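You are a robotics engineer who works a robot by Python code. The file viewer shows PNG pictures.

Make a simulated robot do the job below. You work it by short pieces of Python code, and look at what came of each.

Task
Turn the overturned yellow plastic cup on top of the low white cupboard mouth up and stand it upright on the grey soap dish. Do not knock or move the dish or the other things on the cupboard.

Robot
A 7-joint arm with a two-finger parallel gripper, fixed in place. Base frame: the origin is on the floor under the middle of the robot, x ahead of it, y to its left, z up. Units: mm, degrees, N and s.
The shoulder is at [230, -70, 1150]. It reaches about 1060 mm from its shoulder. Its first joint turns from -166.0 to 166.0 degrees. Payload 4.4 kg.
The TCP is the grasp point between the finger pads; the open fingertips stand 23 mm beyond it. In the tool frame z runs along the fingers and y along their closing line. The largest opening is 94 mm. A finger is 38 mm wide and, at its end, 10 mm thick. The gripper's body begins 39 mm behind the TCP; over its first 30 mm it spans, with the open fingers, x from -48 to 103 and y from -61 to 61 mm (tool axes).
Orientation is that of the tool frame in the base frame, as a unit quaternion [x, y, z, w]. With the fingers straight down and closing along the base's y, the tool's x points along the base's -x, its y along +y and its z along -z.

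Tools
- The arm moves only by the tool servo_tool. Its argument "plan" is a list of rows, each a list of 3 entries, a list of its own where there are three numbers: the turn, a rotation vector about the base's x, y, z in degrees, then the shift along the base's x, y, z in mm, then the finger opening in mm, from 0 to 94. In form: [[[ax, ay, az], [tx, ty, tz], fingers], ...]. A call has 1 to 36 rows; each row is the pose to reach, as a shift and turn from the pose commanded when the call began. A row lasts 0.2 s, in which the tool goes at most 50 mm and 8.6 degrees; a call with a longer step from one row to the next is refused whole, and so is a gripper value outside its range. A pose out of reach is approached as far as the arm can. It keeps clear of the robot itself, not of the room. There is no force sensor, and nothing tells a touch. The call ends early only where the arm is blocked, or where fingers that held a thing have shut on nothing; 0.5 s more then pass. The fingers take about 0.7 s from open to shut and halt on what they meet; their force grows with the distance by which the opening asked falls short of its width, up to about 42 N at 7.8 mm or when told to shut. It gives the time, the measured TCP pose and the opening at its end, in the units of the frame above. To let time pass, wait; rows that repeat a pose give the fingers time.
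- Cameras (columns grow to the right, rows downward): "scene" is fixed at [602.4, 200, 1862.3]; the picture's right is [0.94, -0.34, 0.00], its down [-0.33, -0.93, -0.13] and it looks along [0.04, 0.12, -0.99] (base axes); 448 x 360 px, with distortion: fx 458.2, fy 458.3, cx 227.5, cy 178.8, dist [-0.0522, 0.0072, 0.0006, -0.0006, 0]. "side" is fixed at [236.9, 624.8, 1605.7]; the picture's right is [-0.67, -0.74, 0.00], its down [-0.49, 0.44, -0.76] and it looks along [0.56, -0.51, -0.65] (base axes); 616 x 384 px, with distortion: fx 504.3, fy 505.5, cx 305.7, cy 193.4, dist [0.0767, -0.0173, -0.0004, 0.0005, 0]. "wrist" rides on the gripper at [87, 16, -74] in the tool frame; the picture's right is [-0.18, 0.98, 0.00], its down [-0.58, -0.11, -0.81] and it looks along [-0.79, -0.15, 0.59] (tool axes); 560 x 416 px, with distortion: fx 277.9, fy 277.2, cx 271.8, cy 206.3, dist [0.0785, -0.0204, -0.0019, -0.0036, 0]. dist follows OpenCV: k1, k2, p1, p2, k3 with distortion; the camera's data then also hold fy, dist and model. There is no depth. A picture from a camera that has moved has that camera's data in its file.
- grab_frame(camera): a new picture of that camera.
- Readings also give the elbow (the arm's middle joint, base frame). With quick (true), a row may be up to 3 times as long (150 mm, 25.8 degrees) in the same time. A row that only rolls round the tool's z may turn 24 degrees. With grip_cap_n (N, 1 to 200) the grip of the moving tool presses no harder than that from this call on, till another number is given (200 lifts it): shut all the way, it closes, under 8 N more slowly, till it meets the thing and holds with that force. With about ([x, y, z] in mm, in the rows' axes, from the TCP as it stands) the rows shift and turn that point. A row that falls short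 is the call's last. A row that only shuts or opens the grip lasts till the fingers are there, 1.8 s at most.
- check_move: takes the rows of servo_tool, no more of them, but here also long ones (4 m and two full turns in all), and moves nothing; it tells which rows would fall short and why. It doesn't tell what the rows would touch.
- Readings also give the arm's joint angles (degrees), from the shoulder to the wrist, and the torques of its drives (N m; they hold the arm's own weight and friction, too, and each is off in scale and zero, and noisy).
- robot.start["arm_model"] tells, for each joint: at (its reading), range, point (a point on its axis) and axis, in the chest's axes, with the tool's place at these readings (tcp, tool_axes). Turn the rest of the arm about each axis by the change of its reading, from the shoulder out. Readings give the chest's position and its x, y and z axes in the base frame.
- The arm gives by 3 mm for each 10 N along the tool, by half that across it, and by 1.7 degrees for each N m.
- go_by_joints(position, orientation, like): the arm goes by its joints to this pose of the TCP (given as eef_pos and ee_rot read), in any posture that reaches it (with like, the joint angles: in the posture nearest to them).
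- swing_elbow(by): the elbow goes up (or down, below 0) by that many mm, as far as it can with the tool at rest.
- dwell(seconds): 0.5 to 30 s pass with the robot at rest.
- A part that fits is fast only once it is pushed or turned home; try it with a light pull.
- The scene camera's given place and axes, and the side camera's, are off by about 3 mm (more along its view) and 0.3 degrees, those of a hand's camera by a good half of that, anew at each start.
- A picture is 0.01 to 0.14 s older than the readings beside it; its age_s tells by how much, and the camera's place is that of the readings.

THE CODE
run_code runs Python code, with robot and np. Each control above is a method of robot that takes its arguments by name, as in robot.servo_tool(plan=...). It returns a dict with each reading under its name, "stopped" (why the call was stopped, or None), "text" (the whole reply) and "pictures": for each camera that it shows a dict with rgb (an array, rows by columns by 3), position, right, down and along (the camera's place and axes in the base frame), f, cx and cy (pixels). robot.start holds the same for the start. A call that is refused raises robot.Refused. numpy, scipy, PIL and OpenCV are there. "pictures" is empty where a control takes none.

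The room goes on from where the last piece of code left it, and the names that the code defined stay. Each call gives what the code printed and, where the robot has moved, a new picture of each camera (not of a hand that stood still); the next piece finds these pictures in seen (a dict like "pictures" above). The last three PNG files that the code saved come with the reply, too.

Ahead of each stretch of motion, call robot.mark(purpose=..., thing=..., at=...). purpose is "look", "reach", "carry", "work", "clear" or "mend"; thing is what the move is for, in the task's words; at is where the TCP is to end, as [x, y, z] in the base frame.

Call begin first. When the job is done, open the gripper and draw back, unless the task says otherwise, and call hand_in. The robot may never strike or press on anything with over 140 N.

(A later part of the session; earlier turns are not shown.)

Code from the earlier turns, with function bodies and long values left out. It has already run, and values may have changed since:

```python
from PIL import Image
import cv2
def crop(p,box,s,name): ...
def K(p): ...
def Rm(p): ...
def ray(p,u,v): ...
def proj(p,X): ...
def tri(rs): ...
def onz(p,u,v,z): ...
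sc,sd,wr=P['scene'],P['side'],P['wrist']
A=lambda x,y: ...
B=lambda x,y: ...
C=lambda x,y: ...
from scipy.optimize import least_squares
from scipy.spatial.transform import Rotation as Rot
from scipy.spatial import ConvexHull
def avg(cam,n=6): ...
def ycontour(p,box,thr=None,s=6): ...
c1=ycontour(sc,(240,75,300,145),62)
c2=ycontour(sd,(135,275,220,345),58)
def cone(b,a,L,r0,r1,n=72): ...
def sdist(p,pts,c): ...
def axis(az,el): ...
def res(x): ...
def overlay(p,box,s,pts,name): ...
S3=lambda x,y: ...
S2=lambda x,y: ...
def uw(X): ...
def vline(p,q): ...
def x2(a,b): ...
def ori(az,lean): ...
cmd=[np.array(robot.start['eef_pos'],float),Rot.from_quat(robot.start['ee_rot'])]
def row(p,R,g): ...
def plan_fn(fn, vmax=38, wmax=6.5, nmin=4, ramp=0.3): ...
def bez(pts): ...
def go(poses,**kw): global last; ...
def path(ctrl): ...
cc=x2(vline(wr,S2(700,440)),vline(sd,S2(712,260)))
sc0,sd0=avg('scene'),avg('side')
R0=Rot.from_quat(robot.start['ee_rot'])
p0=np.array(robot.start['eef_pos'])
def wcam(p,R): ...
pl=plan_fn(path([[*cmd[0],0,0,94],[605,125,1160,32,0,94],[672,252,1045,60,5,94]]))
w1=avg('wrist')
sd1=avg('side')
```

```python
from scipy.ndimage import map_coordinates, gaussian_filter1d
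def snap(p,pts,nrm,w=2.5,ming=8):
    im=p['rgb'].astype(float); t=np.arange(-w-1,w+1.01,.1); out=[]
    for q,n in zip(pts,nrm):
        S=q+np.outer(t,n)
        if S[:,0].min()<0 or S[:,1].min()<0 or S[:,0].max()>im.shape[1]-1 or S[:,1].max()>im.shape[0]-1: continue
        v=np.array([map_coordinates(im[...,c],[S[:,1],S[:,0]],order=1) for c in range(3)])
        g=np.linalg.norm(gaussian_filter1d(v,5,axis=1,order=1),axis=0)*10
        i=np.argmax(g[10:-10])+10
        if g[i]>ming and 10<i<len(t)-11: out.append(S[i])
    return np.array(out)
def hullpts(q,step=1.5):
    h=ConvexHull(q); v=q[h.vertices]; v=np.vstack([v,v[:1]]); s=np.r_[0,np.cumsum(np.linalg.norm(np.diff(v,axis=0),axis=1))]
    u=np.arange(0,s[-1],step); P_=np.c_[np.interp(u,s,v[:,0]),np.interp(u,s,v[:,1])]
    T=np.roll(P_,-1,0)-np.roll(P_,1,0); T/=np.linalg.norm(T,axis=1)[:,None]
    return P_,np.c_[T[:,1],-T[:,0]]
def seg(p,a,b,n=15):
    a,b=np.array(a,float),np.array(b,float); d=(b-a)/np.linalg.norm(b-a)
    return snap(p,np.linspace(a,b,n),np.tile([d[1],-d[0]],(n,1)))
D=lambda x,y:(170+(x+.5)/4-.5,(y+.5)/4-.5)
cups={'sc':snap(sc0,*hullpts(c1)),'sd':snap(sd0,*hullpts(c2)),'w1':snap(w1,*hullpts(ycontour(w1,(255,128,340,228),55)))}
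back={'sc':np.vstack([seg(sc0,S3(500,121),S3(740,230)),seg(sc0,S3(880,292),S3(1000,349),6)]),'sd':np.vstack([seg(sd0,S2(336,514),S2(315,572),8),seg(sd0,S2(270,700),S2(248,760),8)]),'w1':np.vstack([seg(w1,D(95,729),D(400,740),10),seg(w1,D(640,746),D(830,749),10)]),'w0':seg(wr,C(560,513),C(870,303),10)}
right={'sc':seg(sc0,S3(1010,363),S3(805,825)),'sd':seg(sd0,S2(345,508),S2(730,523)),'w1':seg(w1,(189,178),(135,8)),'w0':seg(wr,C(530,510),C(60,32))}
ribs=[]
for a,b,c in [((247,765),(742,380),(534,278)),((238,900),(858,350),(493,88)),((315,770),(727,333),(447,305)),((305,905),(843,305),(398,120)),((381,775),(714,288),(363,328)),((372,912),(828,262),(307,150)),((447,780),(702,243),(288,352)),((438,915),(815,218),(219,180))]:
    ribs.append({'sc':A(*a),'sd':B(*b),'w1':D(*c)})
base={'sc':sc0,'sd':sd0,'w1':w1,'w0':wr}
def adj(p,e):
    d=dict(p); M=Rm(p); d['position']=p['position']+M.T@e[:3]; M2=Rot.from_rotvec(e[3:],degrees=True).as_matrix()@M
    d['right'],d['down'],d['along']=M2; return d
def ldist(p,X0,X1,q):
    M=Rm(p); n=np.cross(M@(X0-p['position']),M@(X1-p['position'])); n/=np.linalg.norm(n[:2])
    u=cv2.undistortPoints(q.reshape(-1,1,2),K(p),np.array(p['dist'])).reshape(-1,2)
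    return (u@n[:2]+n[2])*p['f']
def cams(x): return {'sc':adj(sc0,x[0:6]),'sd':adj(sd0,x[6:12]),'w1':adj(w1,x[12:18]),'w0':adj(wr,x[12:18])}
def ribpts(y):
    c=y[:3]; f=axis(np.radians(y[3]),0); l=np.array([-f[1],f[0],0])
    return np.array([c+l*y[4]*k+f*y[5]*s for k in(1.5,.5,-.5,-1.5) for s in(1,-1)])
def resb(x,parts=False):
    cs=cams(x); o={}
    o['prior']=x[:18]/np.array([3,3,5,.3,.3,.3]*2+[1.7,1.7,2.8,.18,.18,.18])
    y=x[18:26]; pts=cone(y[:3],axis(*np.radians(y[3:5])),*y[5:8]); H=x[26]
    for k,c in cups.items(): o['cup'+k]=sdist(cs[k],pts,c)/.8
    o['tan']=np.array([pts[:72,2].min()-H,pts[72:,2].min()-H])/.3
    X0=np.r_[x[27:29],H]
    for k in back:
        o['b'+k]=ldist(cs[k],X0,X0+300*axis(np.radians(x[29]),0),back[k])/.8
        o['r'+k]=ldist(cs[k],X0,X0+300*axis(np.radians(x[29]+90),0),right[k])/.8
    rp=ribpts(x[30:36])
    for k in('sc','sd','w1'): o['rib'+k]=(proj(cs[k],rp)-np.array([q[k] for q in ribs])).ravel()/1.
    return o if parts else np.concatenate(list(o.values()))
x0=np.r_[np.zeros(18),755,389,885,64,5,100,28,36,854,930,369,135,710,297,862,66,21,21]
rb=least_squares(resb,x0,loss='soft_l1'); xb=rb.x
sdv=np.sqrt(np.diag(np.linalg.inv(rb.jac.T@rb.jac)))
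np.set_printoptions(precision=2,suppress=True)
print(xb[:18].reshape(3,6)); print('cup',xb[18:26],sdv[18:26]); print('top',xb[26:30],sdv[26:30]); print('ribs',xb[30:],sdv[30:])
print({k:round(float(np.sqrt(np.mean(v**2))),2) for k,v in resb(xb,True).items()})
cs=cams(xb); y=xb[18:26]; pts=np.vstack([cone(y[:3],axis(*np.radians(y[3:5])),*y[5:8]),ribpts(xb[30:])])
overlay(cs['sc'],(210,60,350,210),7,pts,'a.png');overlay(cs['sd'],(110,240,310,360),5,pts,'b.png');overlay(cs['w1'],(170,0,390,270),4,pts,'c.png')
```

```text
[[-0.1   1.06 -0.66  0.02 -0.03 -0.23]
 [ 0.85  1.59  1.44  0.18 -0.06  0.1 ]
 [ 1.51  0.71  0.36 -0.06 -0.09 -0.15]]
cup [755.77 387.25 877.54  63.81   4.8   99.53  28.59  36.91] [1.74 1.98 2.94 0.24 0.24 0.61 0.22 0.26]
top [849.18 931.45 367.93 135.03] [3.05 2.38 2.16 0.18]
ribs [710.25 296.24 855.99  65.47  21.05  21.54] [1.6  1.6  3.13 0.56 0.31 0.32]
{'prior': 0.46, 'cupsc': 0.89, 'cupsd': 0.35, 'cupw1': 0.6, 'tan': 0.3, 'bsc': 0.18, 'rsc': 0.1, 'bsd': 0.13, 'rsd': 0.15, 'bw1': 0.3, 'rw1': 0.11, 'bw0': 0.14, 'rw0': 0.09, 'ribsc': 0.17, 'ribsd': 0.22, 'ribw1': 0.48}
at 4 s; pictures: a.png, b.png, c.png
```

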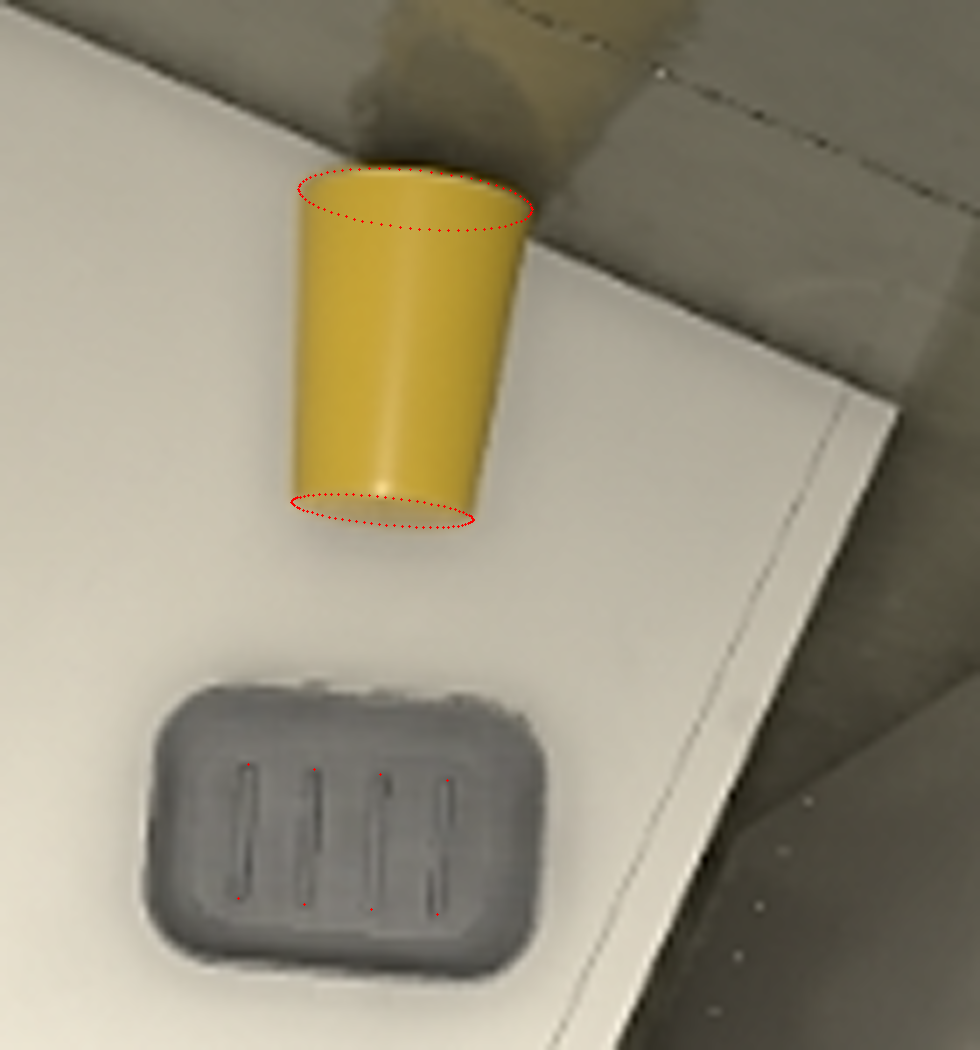

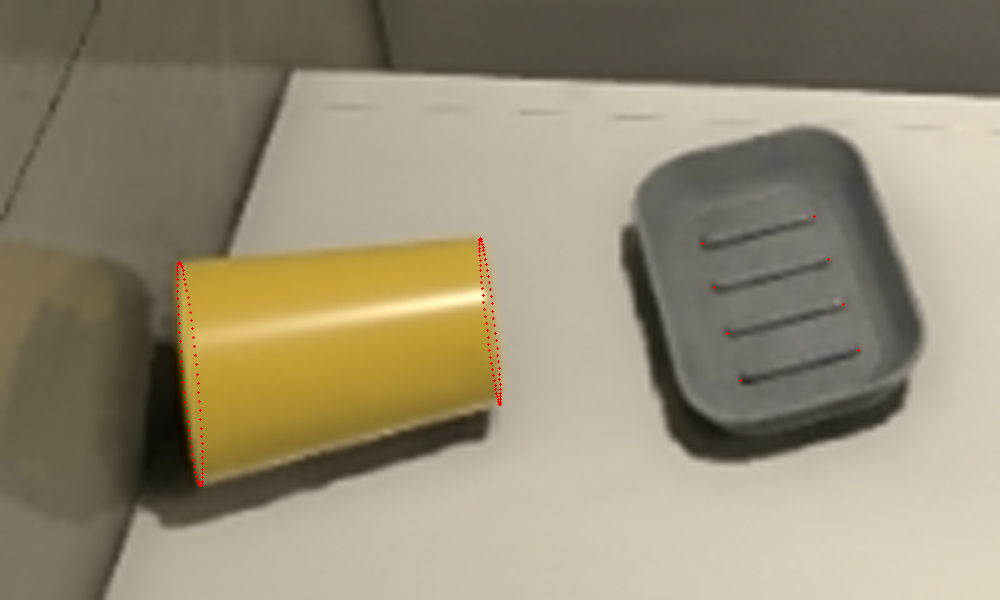

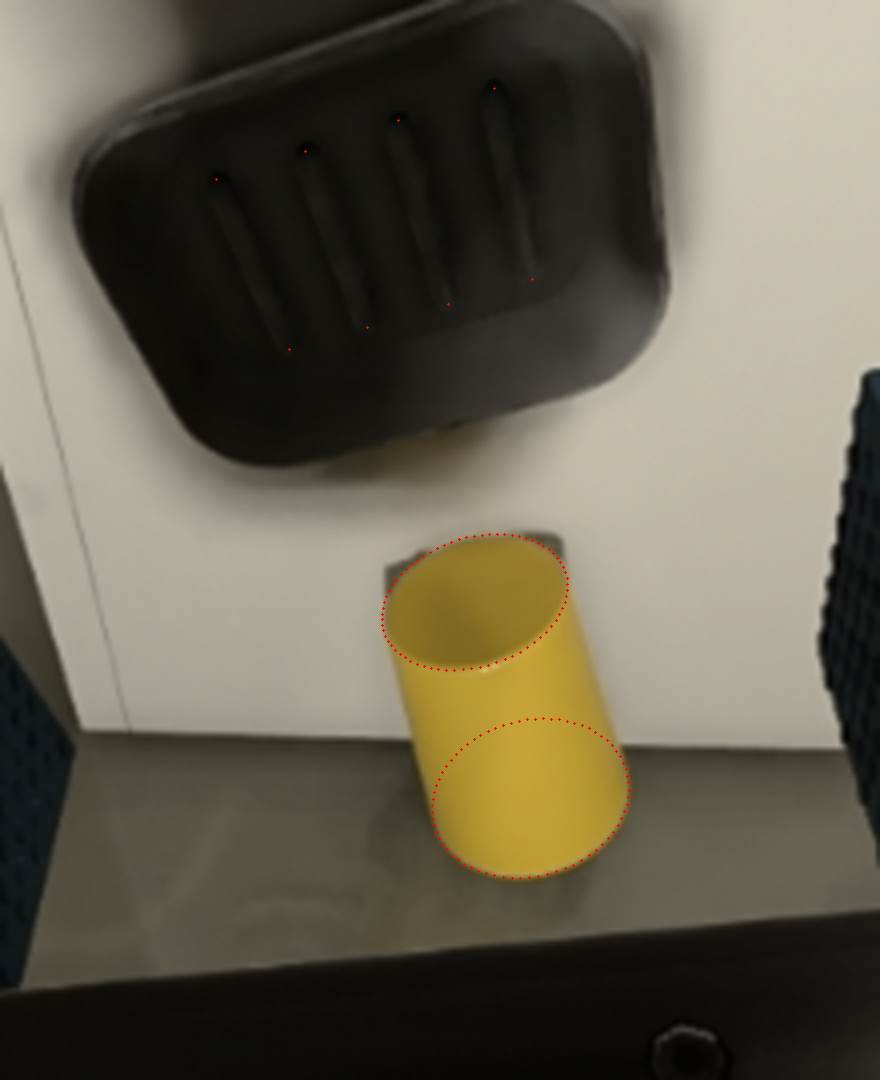

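```python
cb=xb[18:21].copy(); AZ=63.8; ca=axis(*np.radians([AZ,4.8]))
R1=ori(AZ,12); z1=R1.apply([0,0,1]); G1=cb+38*ca-7*z1; print(G1)
robot.mark(purpose="reach",thing="yellow plastic cup",at=G1.tolist())
pl=plan_fn(path([[*cmd[0],60,5,94],[*(G1-125*z1),AZ,12,94],[*(G1-85*z1),AZ,12,94],[*G1,AZ,12,94]]),vmax=30,ramp=.35)
print(np.array([p[0] for p in pl]))
r=go(pl)
w2=avg('wrist'); sc2=avg('scene'); sd2=avg('side')
crop(sd2,(80,180,330,380),4,'b.png')
overlay(adj(w2,xb[12:18]),(0,0,560,416),2,pts[:144],'a.png')
```

```text
[771.85 419.92 887.57]
[[ 674.82  256.62 1043.86]
 [ 680.32  265.62 1041.57]
 [ 688.48  278.98 1037.95]
 [ 699.23  296.62 1032.67]
 [ 712.47  318.36 1025.11]
 [ 726.41  341.34 1015.19]
 [ 739.66  363.31 1002.48]
 [ 751.46  383.09  985.54]
 [ 760.52  398.63  963.35]
 [ 765.89  408.27  939.32]
 [ 768.69  413.59  918.95]
 [ 770.34  416.86  903.39]
 [ 771.34  418.9   892.91]
 [ 771.85  419.92  887.57]]
14 rows; stopped: None
time: 7.1
eef_pos: [769.6, 419.0, 889.3]
ee_rot: [-0.525, 0.845, 0.054, 0.089]
grip_width: 94.0
joint angles: [-32.3, 57.6, 13.6, 86.8, -15.0, 25.9, -12.3]
joint torques: [1.74, -35.29, 4.02, -7.23, -0.27, -0.41, 0.12]
elbow: [574.4, 160.3, 1363.7]
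joints allow a turn about the tool's z of: [240.0, -190.0]
chest position: [233.5, 0.3, 1149.6]
chest axes: [[1.0, 0.0, -0.0015], [0.0, 1.0, -0.0005], [0.0015, 0.0005, 1.0]]
err [-2.25 -0.92  1.73] [-0.1  -0.09 -0.11]
at 7 s; pictures: scene, wrist, side, b.png, a.png
```

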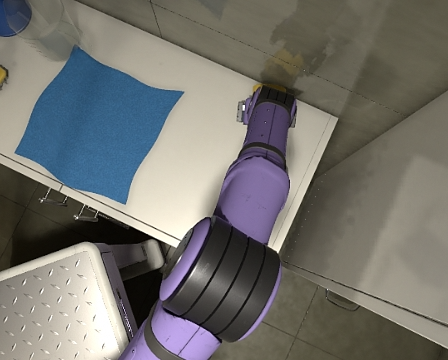

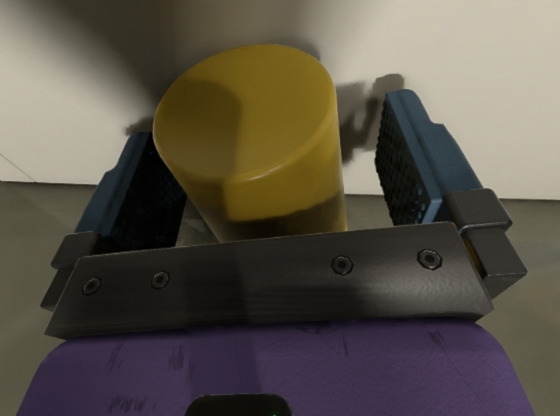

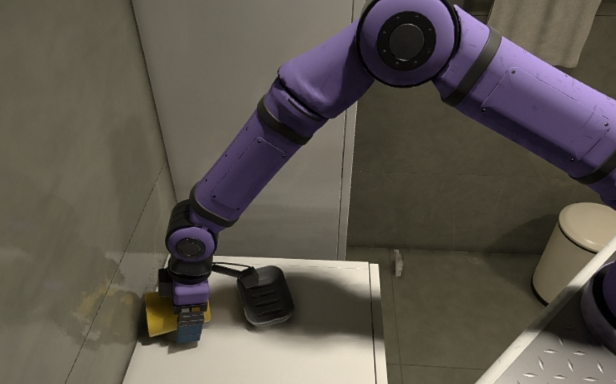

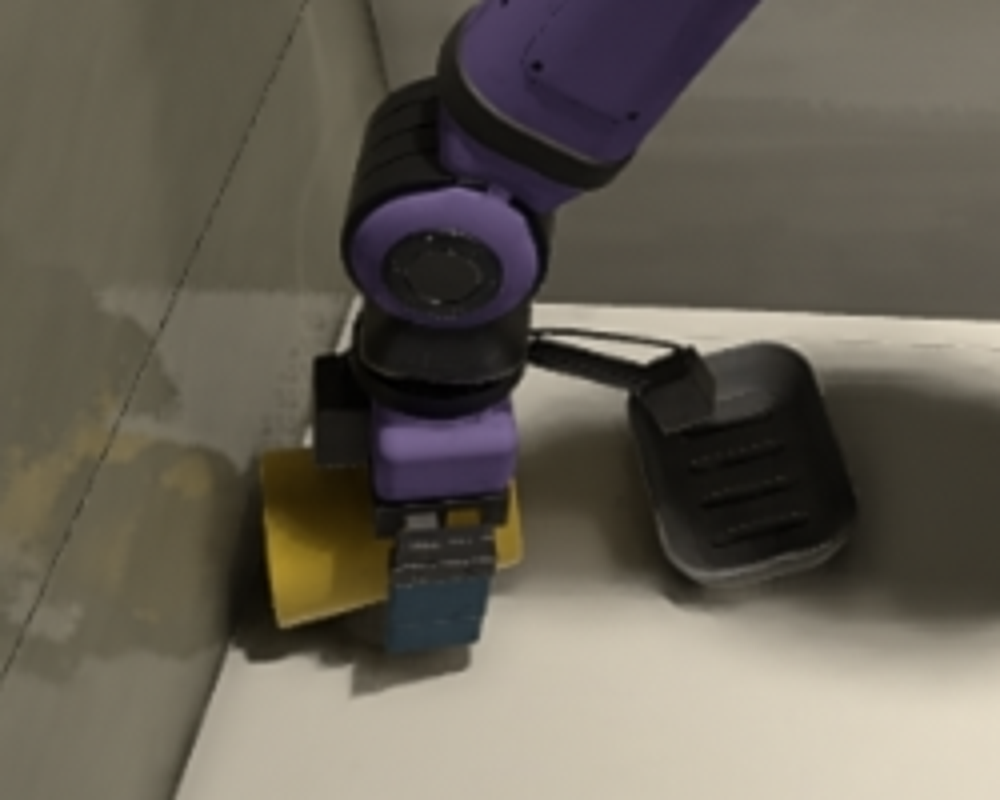

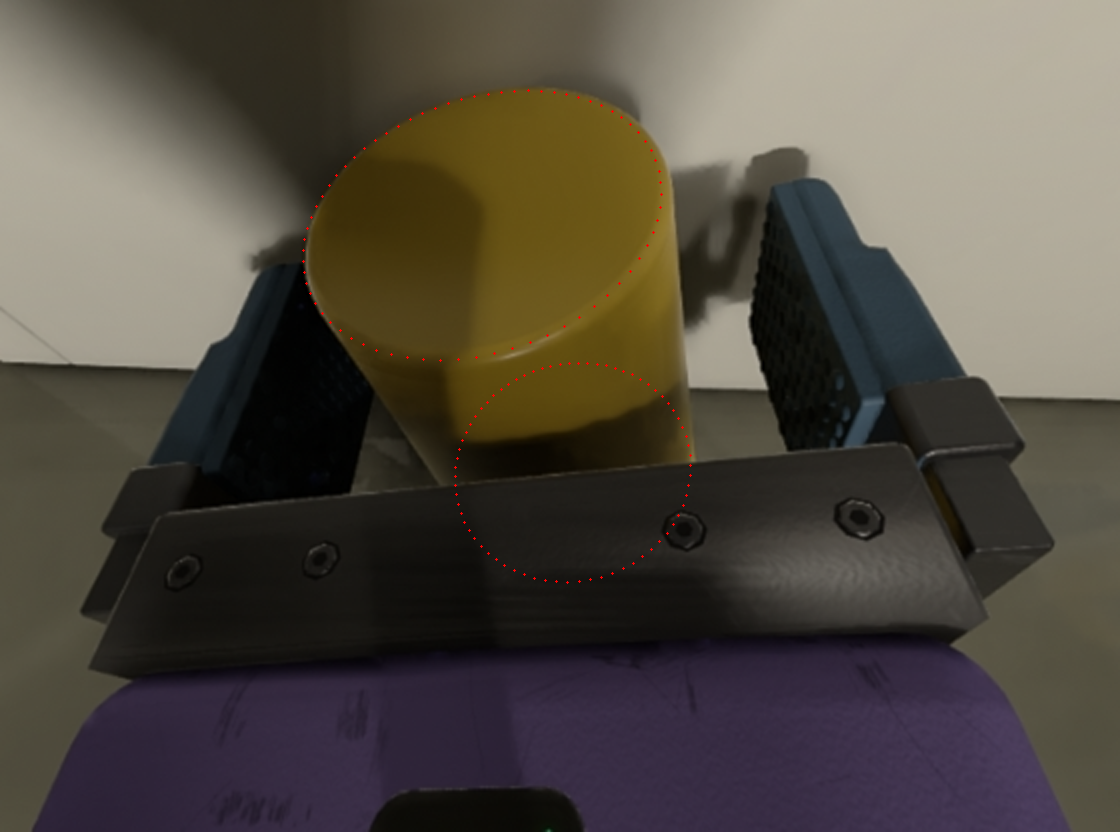

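```python
r=go([(G1,R1,0)],grip_cap_n=20)
w3=avg('wrist')
overlay(adj(w3,xb[12:18]),(0,0,560,416),2,pts[:144],'a.png')
def xy(u,w,z): return np.array([(1299-w*2**.5+u*2**.5)/2,(1299-w*2**.5-u*2**.5)/2,z])
dc=xb[30:33].copy(); df=axis(np.radians(xb[33]),0); dl=np.array([-df[1],df[0],0])
def dishdist(X,top=880):
    d=X-dc; q=np.c_[np.abs(d@df)-47,np.abs(d@dl)-64,X[:,2]-top]; return np.linalg.norm(np.maximum(q,0),axis=1).min()
M1=xy(140,238,G1[2]); up=np.array([0,0,1.]); f=axis(np.radians(AZ),0); lf=np.array([-f[1],f[0],0])
ctrl=[G1,G1+75*up-8*f,(G1+M1)/2+65*up+30*lf+20*f,M1+70*up,M1]
pl=plan_fn(path([[*c,AZ,12,0] for c in ctrl]),vmax=26,ramp=.35)
for p in pl: print(p[0],round(dishdist(pts[:144]+p[0]-G1)),round(uw(pts[:144]+p[0]-G1)[:,1].min()))
```

```text
1 rows; stopped: None
time: 9.1
eef_pos: [769.8, 418.9, 889.4]
ee_rot: [-0.525, 0.845, 0.057, 0.089]
grip_width: 65.8
joint angles: [-32.0, 57.7, 13.9, 86.7, -14.8, 26.0, -12.5]
joint torques: [1.32, -34.51, 3.87, -7.09, -0.27, -0.32, 0.12]
elbow: [574.7, 159.4, 1367.1]
joints allow a turn about the tool's z of: [240.0, -190.0]
chest position: [233.5, 0.3, 1149.6]
chest axes: [[1.0, 0.0, -0.0015], [0.0, 1.0, -0.0005], [0.0015, 0.0005, 1.0]]
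err [-2.05 -1.02  1.83] [ 0.19  0.09 -0.08]
[771.46 419.5  892.24] 53 5
[769.69 418.85 901.04] 53 6
[764.36 418.27 913.19] 51 11
[752.74 417.94 926.34] 48 19
[733.87 417.49 937.4 ] 43 33
[709.99 416.15 944.58] 38 51
[685.21 413.55 947.8 ] 34 70
[660.41 409.5  947.9 ] 36 90
[636.1  403.93 944.87] 45 111
[613.2  396.92 937.86] 54 133
[595.72 390.07 926.78] 60 150
[585.6  385.24 913.39] 62 160
[581.46 382.97 901.05] 62 165
[580.34 382.3  892.2 ] 62 166
[580.2  382.21 887.57] 63 166
at 9 s; pictures: scene, wrist, side, a.png
```

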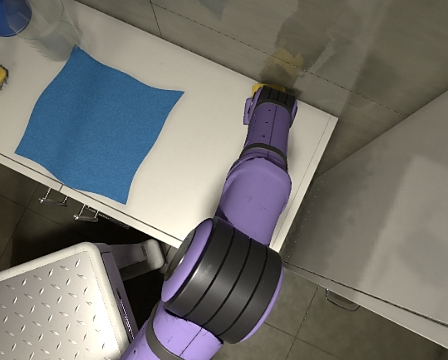

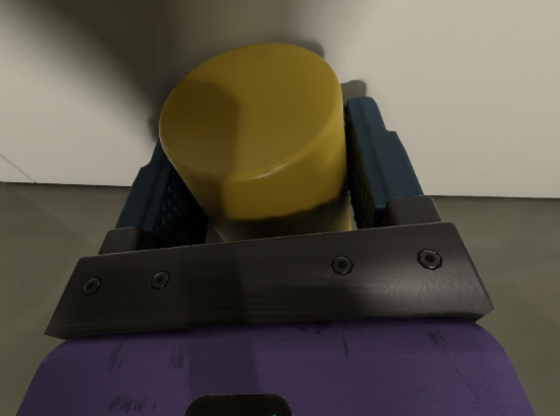

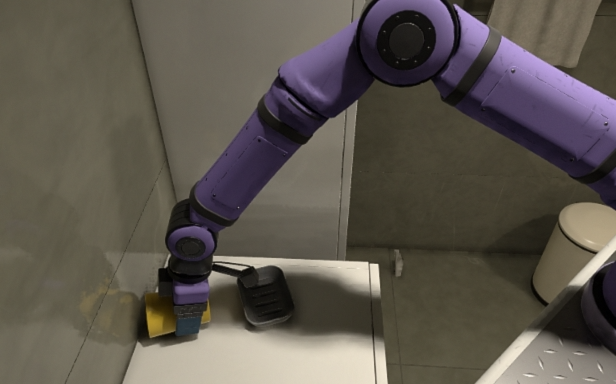

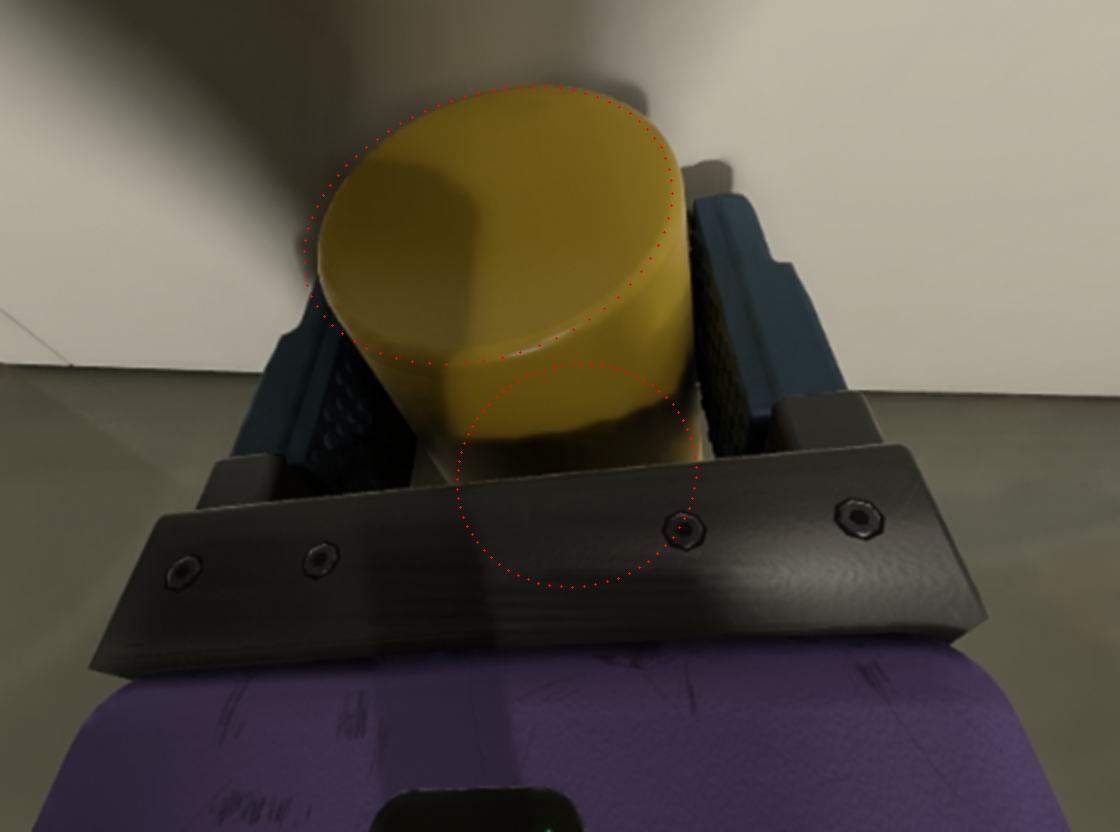

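```python
robot.mark(purpose="carry",thing="yellow plastic cup",at=M1.tolist())
r=go(pl)
w4=avg('wrist'); sd4=avg('side'); sc4=avg('scene')
overlay(adj(w4,xb[12:18]),(0,0,560,416),2,pts[:144]+M1-G1,'a.png')
overlay(adj(sd4,xb[6:12]),(180,200,430,384),4,pts[:144]+M1-G1,'b.png')
```

```text
15 rows; stopped: stopped in row 15: the held thing left the tool; the commanded pose is now the measured one
time: 12.6
eef_pos: [576.9, 380.9, 888.0]
ee_rot: [-0.525, 0.845, 0.056, 0.088]
grip_width: 47.0
joint angles: [-46.8, 46.2, 6.0, 115.9, -14.0, 6.5, 0.5]
joint torques: [2.31, -28.79, 2.16, -4.91, -0.22, -0.25, 0.15]
elbow: [476.7, 197.2, 1444.2]
joints allow a turn about the tool's z of: [250.0, -230.0]
chest position: [233.2, 0.4, 1149.6]
chest axes: [[1.0, 0.0, -0.0012], [0.0, 1.0, -0.0006], [0.0012, 0.0006, 1.0]]
stopped in row 15: the held thing left the tool; the commanded pose is now the measured one
err [-3.3  -1.31  0.43] [ 0.03  0.13 -0.08]
at 14 s; pictures: scene, wrist, side, a.png, b.png
```

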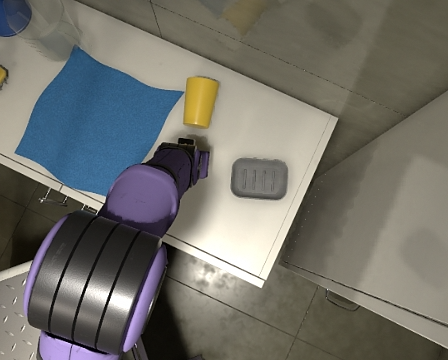

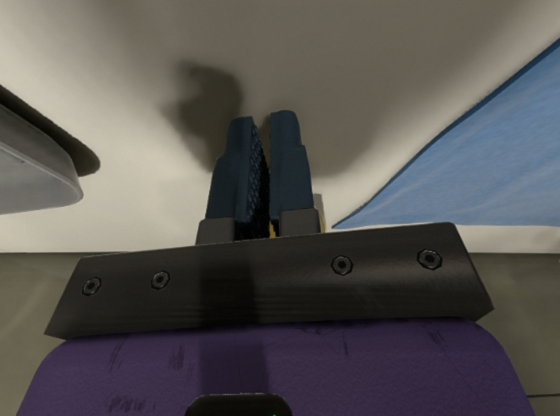

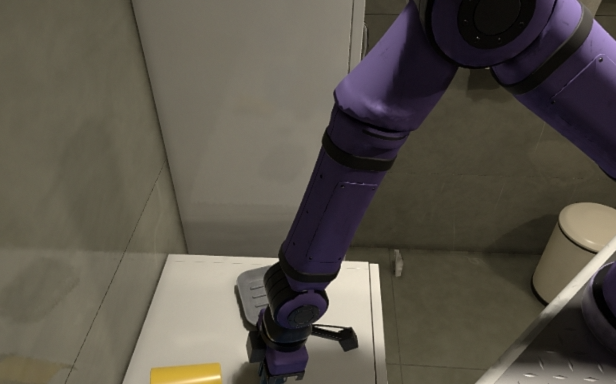

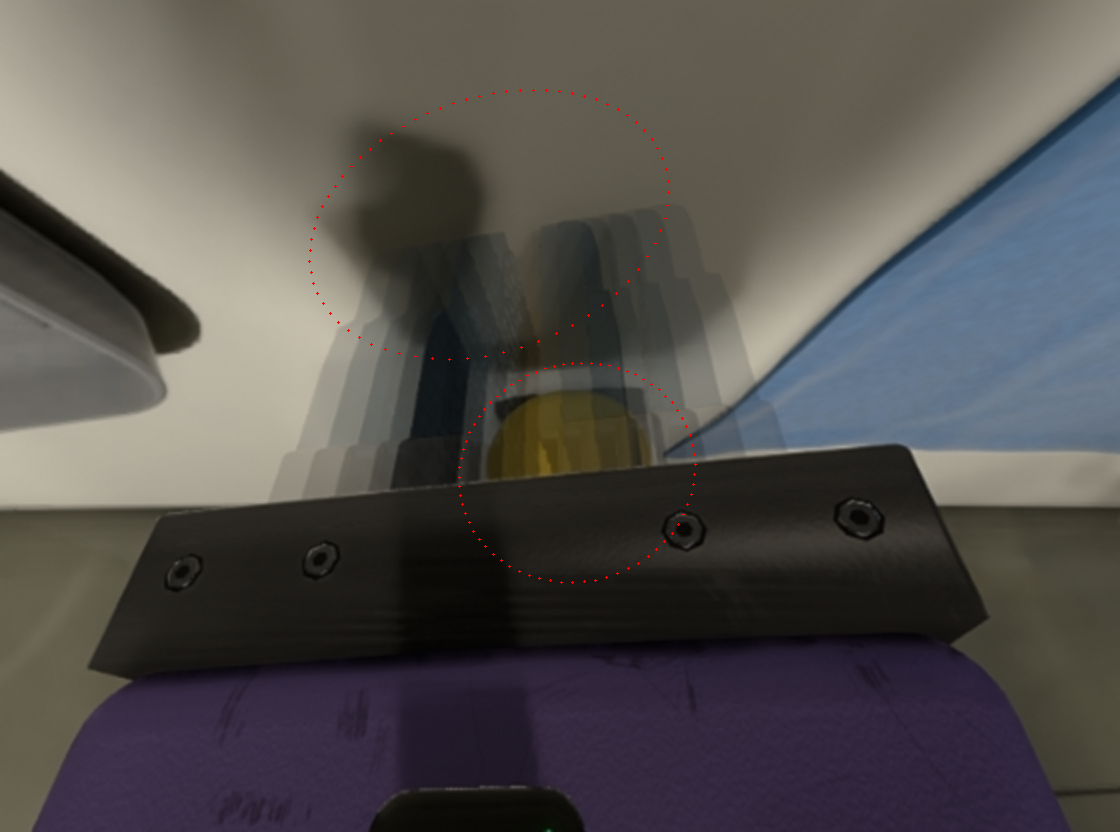

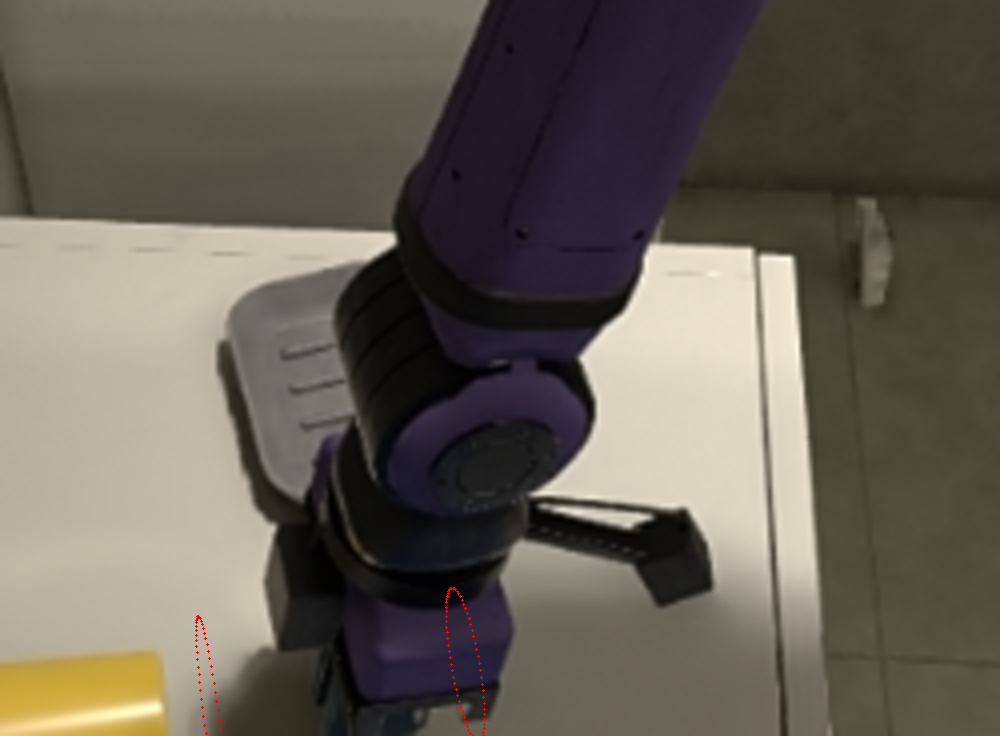

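```python
g=robot.grab_frame(camera='wrist'); print(g['text'])
cmd[0]=np.array(last['eef_pos'],float); cmd[1]=Rot.from_quat(last['ee_rot'])
sc5,sd5,w5=avg('scene'),avg('side'),avg('wrist')
SC=lambda p:adj(p,xb[0:6]); SD=lambda p:adj(p,xb[6:12]); WR=lambda p:adj(p,xb[12:18])
L,r0,r1=xb[23:26]; H=xb[26]
def lying(x): return cone(np.r_[x[:2],cb[2]],axis(*np.radians([x[2],4.8])),L,r0,r1)
c=snap(sc5,*hullpts(ycontour(sc5,(175,65,230,135),50)))
q=least_squares(lambda x:sdist(SC(sc5),lying(x),c),[620,460,64],loss='soft_l1',f_scale=.3); print(q.x,np.std(q.fun)); x5=q.x
p5=lying(x5); print('base',uw(p5[:72].mean(0)),'mouth',uw(p5[72:].mean(0)),'shift along/lateral',(p5[:72].mean(0)-cb)@f,(p5[:72].mean(0)-cb)@lf)
overlay(SC(sc5),(150,50,300,210),6,p5,'a.png'); overlay(SD(sd5),(100,290,300,384),5,p5,'b.png')
Image.fromarray(np.clip(128+(sc5['rgb'].astype(int)-sc0['rgb']),0,255).astype(np.uint8)).resize((1120,900)).save('c.png')
# cup in the hand before and after closing
for w in (w2,w3):
    x=np.r_[cb,AZ,4.8]
    for wd in (8,3):
        Pq,N=hullpts(proj(WR(w),cone(x[:3],axis(*np.radians(x[3:])),L,r0,r1)),3); m=Pq[:,1]<222
        c=snap(w,Pq[m],N[m],w=wd,ming=4)
        q=least_squares(lambda x:sdist(WR(w),cone(x[:3],axis(*np.radians(x[3:])),L,r0,r1),c),x,loss='soft_l1',f_scale=.5); x=q.x
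    print(x,(x[:3]-cb)@f,(x[:3]-cb)@lf,np.median(abs(q.fun)))
```

```text
taken
[620.12 455.83  61.03] 0.8839307633432042
base [116.17 157.73 877.54] mouth [ 88.79  62.4  885.87] shift along/lateral 1.6410994284981109 151.99332024068408
[753.99 386.68 879.73  63.64   3.57] -1.2902267237996259 1.3471300783717344 0.21094799194472102
[754.49 388.37 877.8   64.18   3.68] 0.44588932923757824 1.6398274708793619 0.2169397229914125
at 14 s; pictures: a.png, b.png, c.png
```

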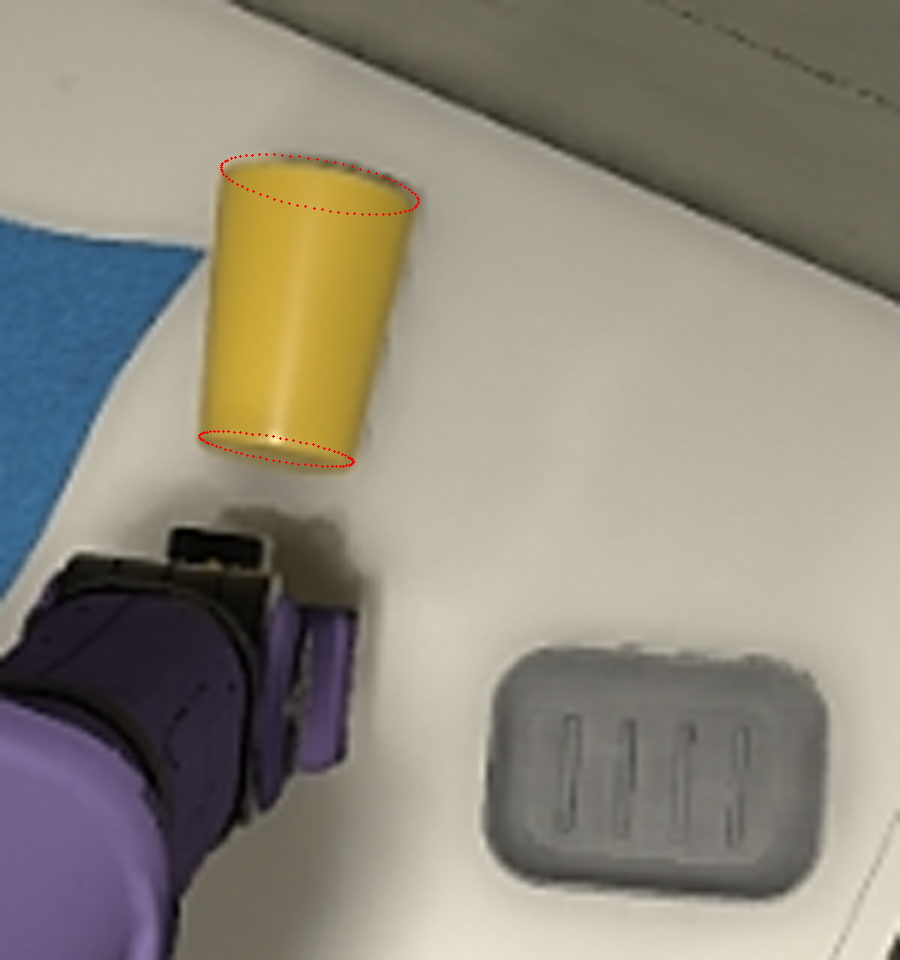

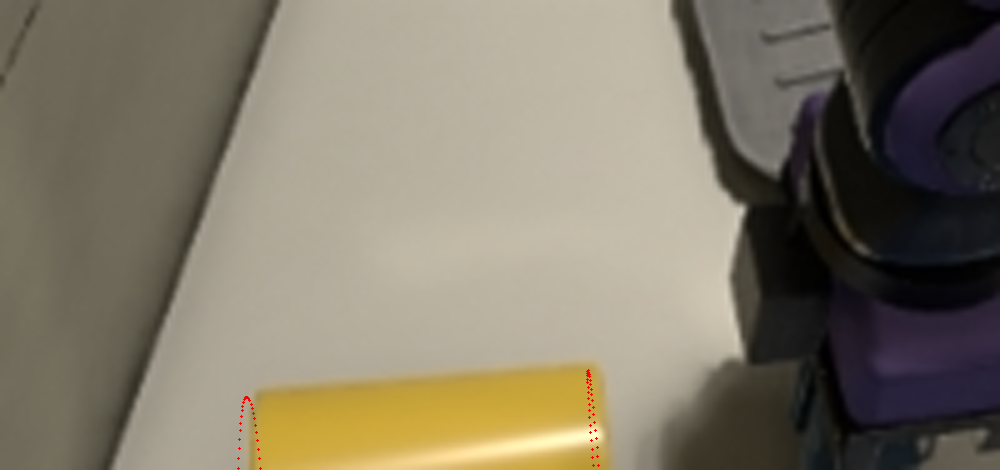

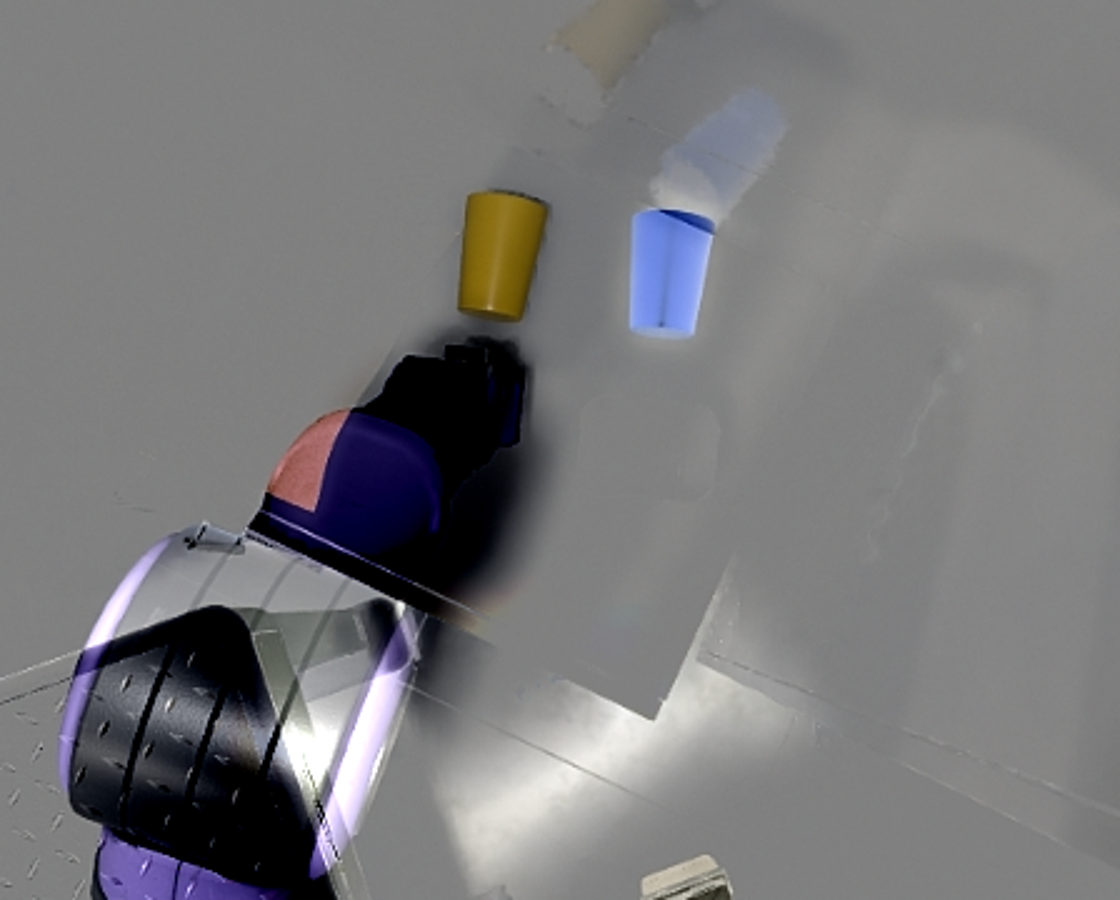

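```python
def yel(p):
    d=dict(p); im=p['rgb'].astype(float); y=(im[...,0]+im[...,1])/2-im[...,2]; d['rgb']=np.dstack([y,y,y]); return d
ca_=snap(yel(sc5),*hullpts(ycontour(sc5,(175,65,230,135),50))); cb_=snap(yel(sd5),*hullpts(ycontour(sd5,(140,355,235,384),50))); cb_=cb_[cb_[:,1]<380]
q=least_squares(lambda x:np.r_[sdist(SC(sc5),lying(x),ca_)+x[3],sdist(SD(sd5),lying(x),cb_)+x[4]],[620,455,64,0,0],loss='soft_l1',f_scale=.3); print(q.x,np.std(q.fun)); x5=q.x[:3]
p5=lying(x5); mo=p5[72:].mean(0); print(mo,uw(mo))
overlay(SC(sc5),(150,50,300,210),6,p5,'a.png'); overlay(SD(sd5),(100,290,300,384),5,p5,'b.png'); overlay(WR(w4),(200,150,380,270),6,p5,'c.png')
```

```text
[619.33 454.26  61.18   0.54  -1.02] 0.6978786189697544
[667.14 541.16 885.87] [ 89.08  64.14 885.87]
at 14 s; pictures: a.png, b.png, c.png
```

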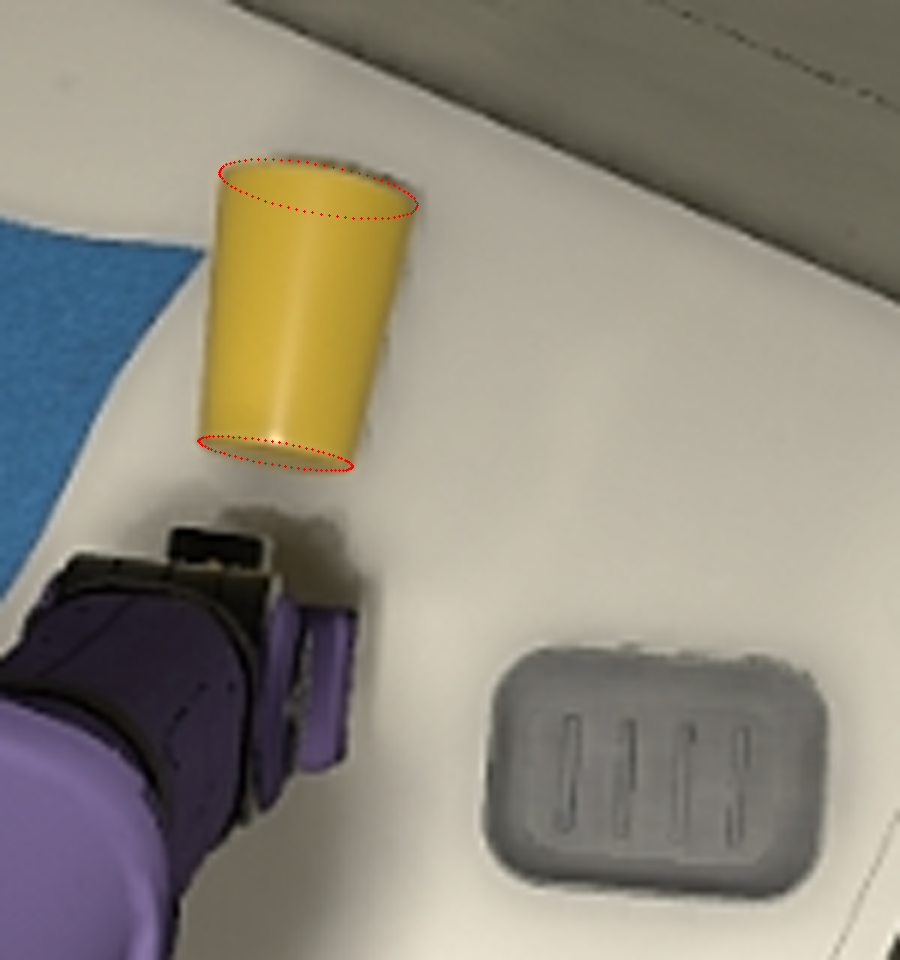

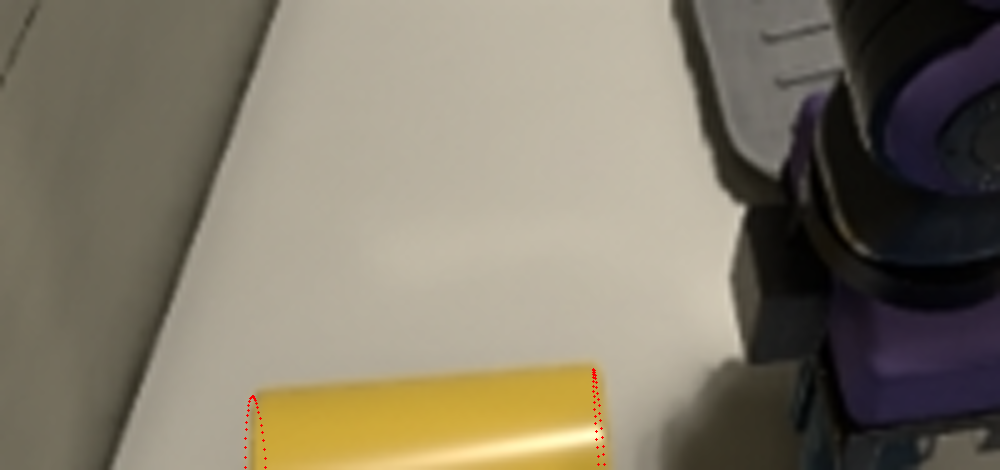

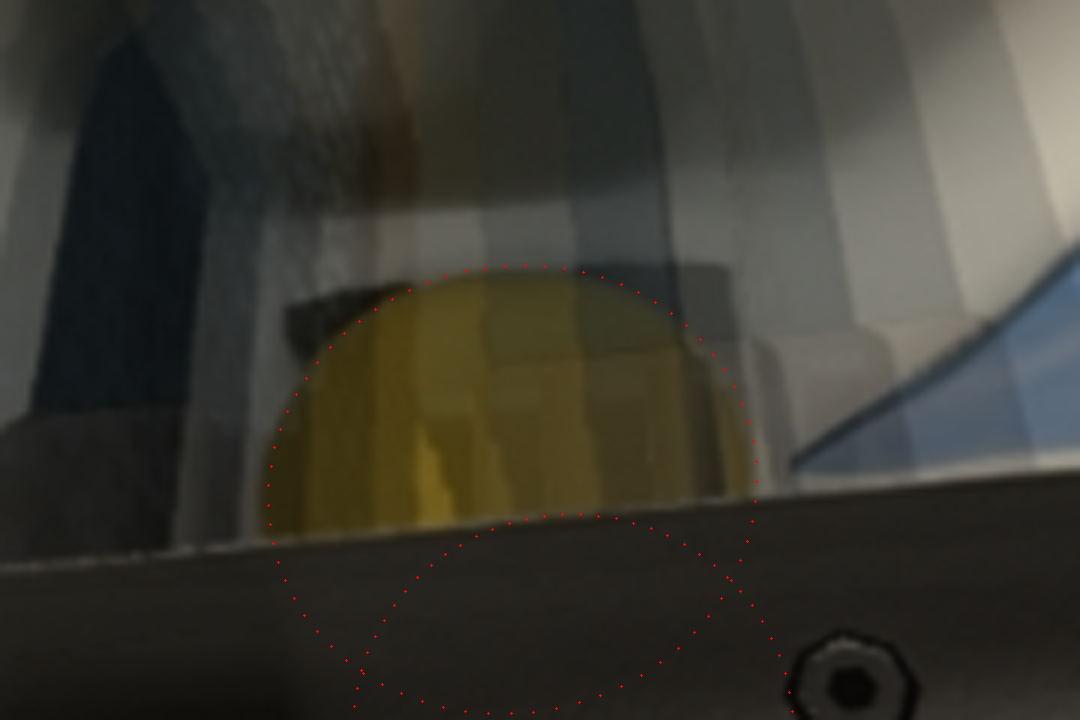

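```python
AZ2=61.5; mo=np.array([666.6,540.6,886.3]); R2=ori(AZ2,6); G2=mo-R2.apply([-7,0,8]); print(G2)
robot.mark(purpose="mend",thing="yellow plastic cup",at=G2.tolist())
f2=axis(np.radians(AZ2),0)
pl=plan_fn(path([[*cmd[0],AZ,12,94],[*(cmd[0]+50*up+25*f2),AZ,11,94],[*(G2+55*up-35*f2),AZ2,7,94],[*G2,AZ2,6,94]]),vmax=24,ramp=.4)
print(np.array([p[0] for p in pl]))
r=go(pl)
w6,sd6,sc6=avg('wrist'),avg('side'),avg('scene')
overlay(WR(w6),(0,0,560,416),2,p5,'a.png'); overlay(SD(sd6),(60,200,310,384),4,p5,'b.png'); overlay(SC(sc6),(130,20,280,180),6,p5,'c.png')
```

```text
[662.88 533.75 893.52]
[[577.84 382.63 891.56]
 [580.   386.53 897.8 ]
 [583.87 393.47 905.8 ]
 [589.85 404.1  914.29]
 [598.1  418.71 922.03]
 [608.45 436.99 927.76]
 [619.43 456.37 930.26]
 [630.46 475.86 929.39]
 [640.94 494.41 925.03]
 [649.32 509.31 918.2 ]
 [655.43 520.24 910.27]
 [659.45 527.5  902.72]
 [661.79 531.76 896.84]
 [662.88 533.75 893.52]]
14 rows; stopped: None
time: 17.8
eef_pos: [663.7, 534.0, 894.2]
ee_rot: [-0.51, 0.858, 0.027, 0.046]
grip_width: 94.2
joint angles: [-48.9, 59.1, 8.8, 80.1, -11.6, 35.4, 0.6]
joint torques: [1.95, -36.34, 2.75, -8.06, -0.28, -0.32, 0.13]
elbow: [501.3, 249.9, 1353.5]
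joints allow a turn about the tool's z of: [220.0, -200.0]
chest position: [233.3, 0.6, 1149.6]
chest axes: [[1.0, 0.0, -0.0013], [0.0, 1.0, -0.0008], [0.0013, 0.0008, 1.0]]
err [0.82 0.25 0.68] [ 0.09 -0.09 -0.05]
at 18 s; pictures: scene, wrist, side, a.png, b.png, c.png
```

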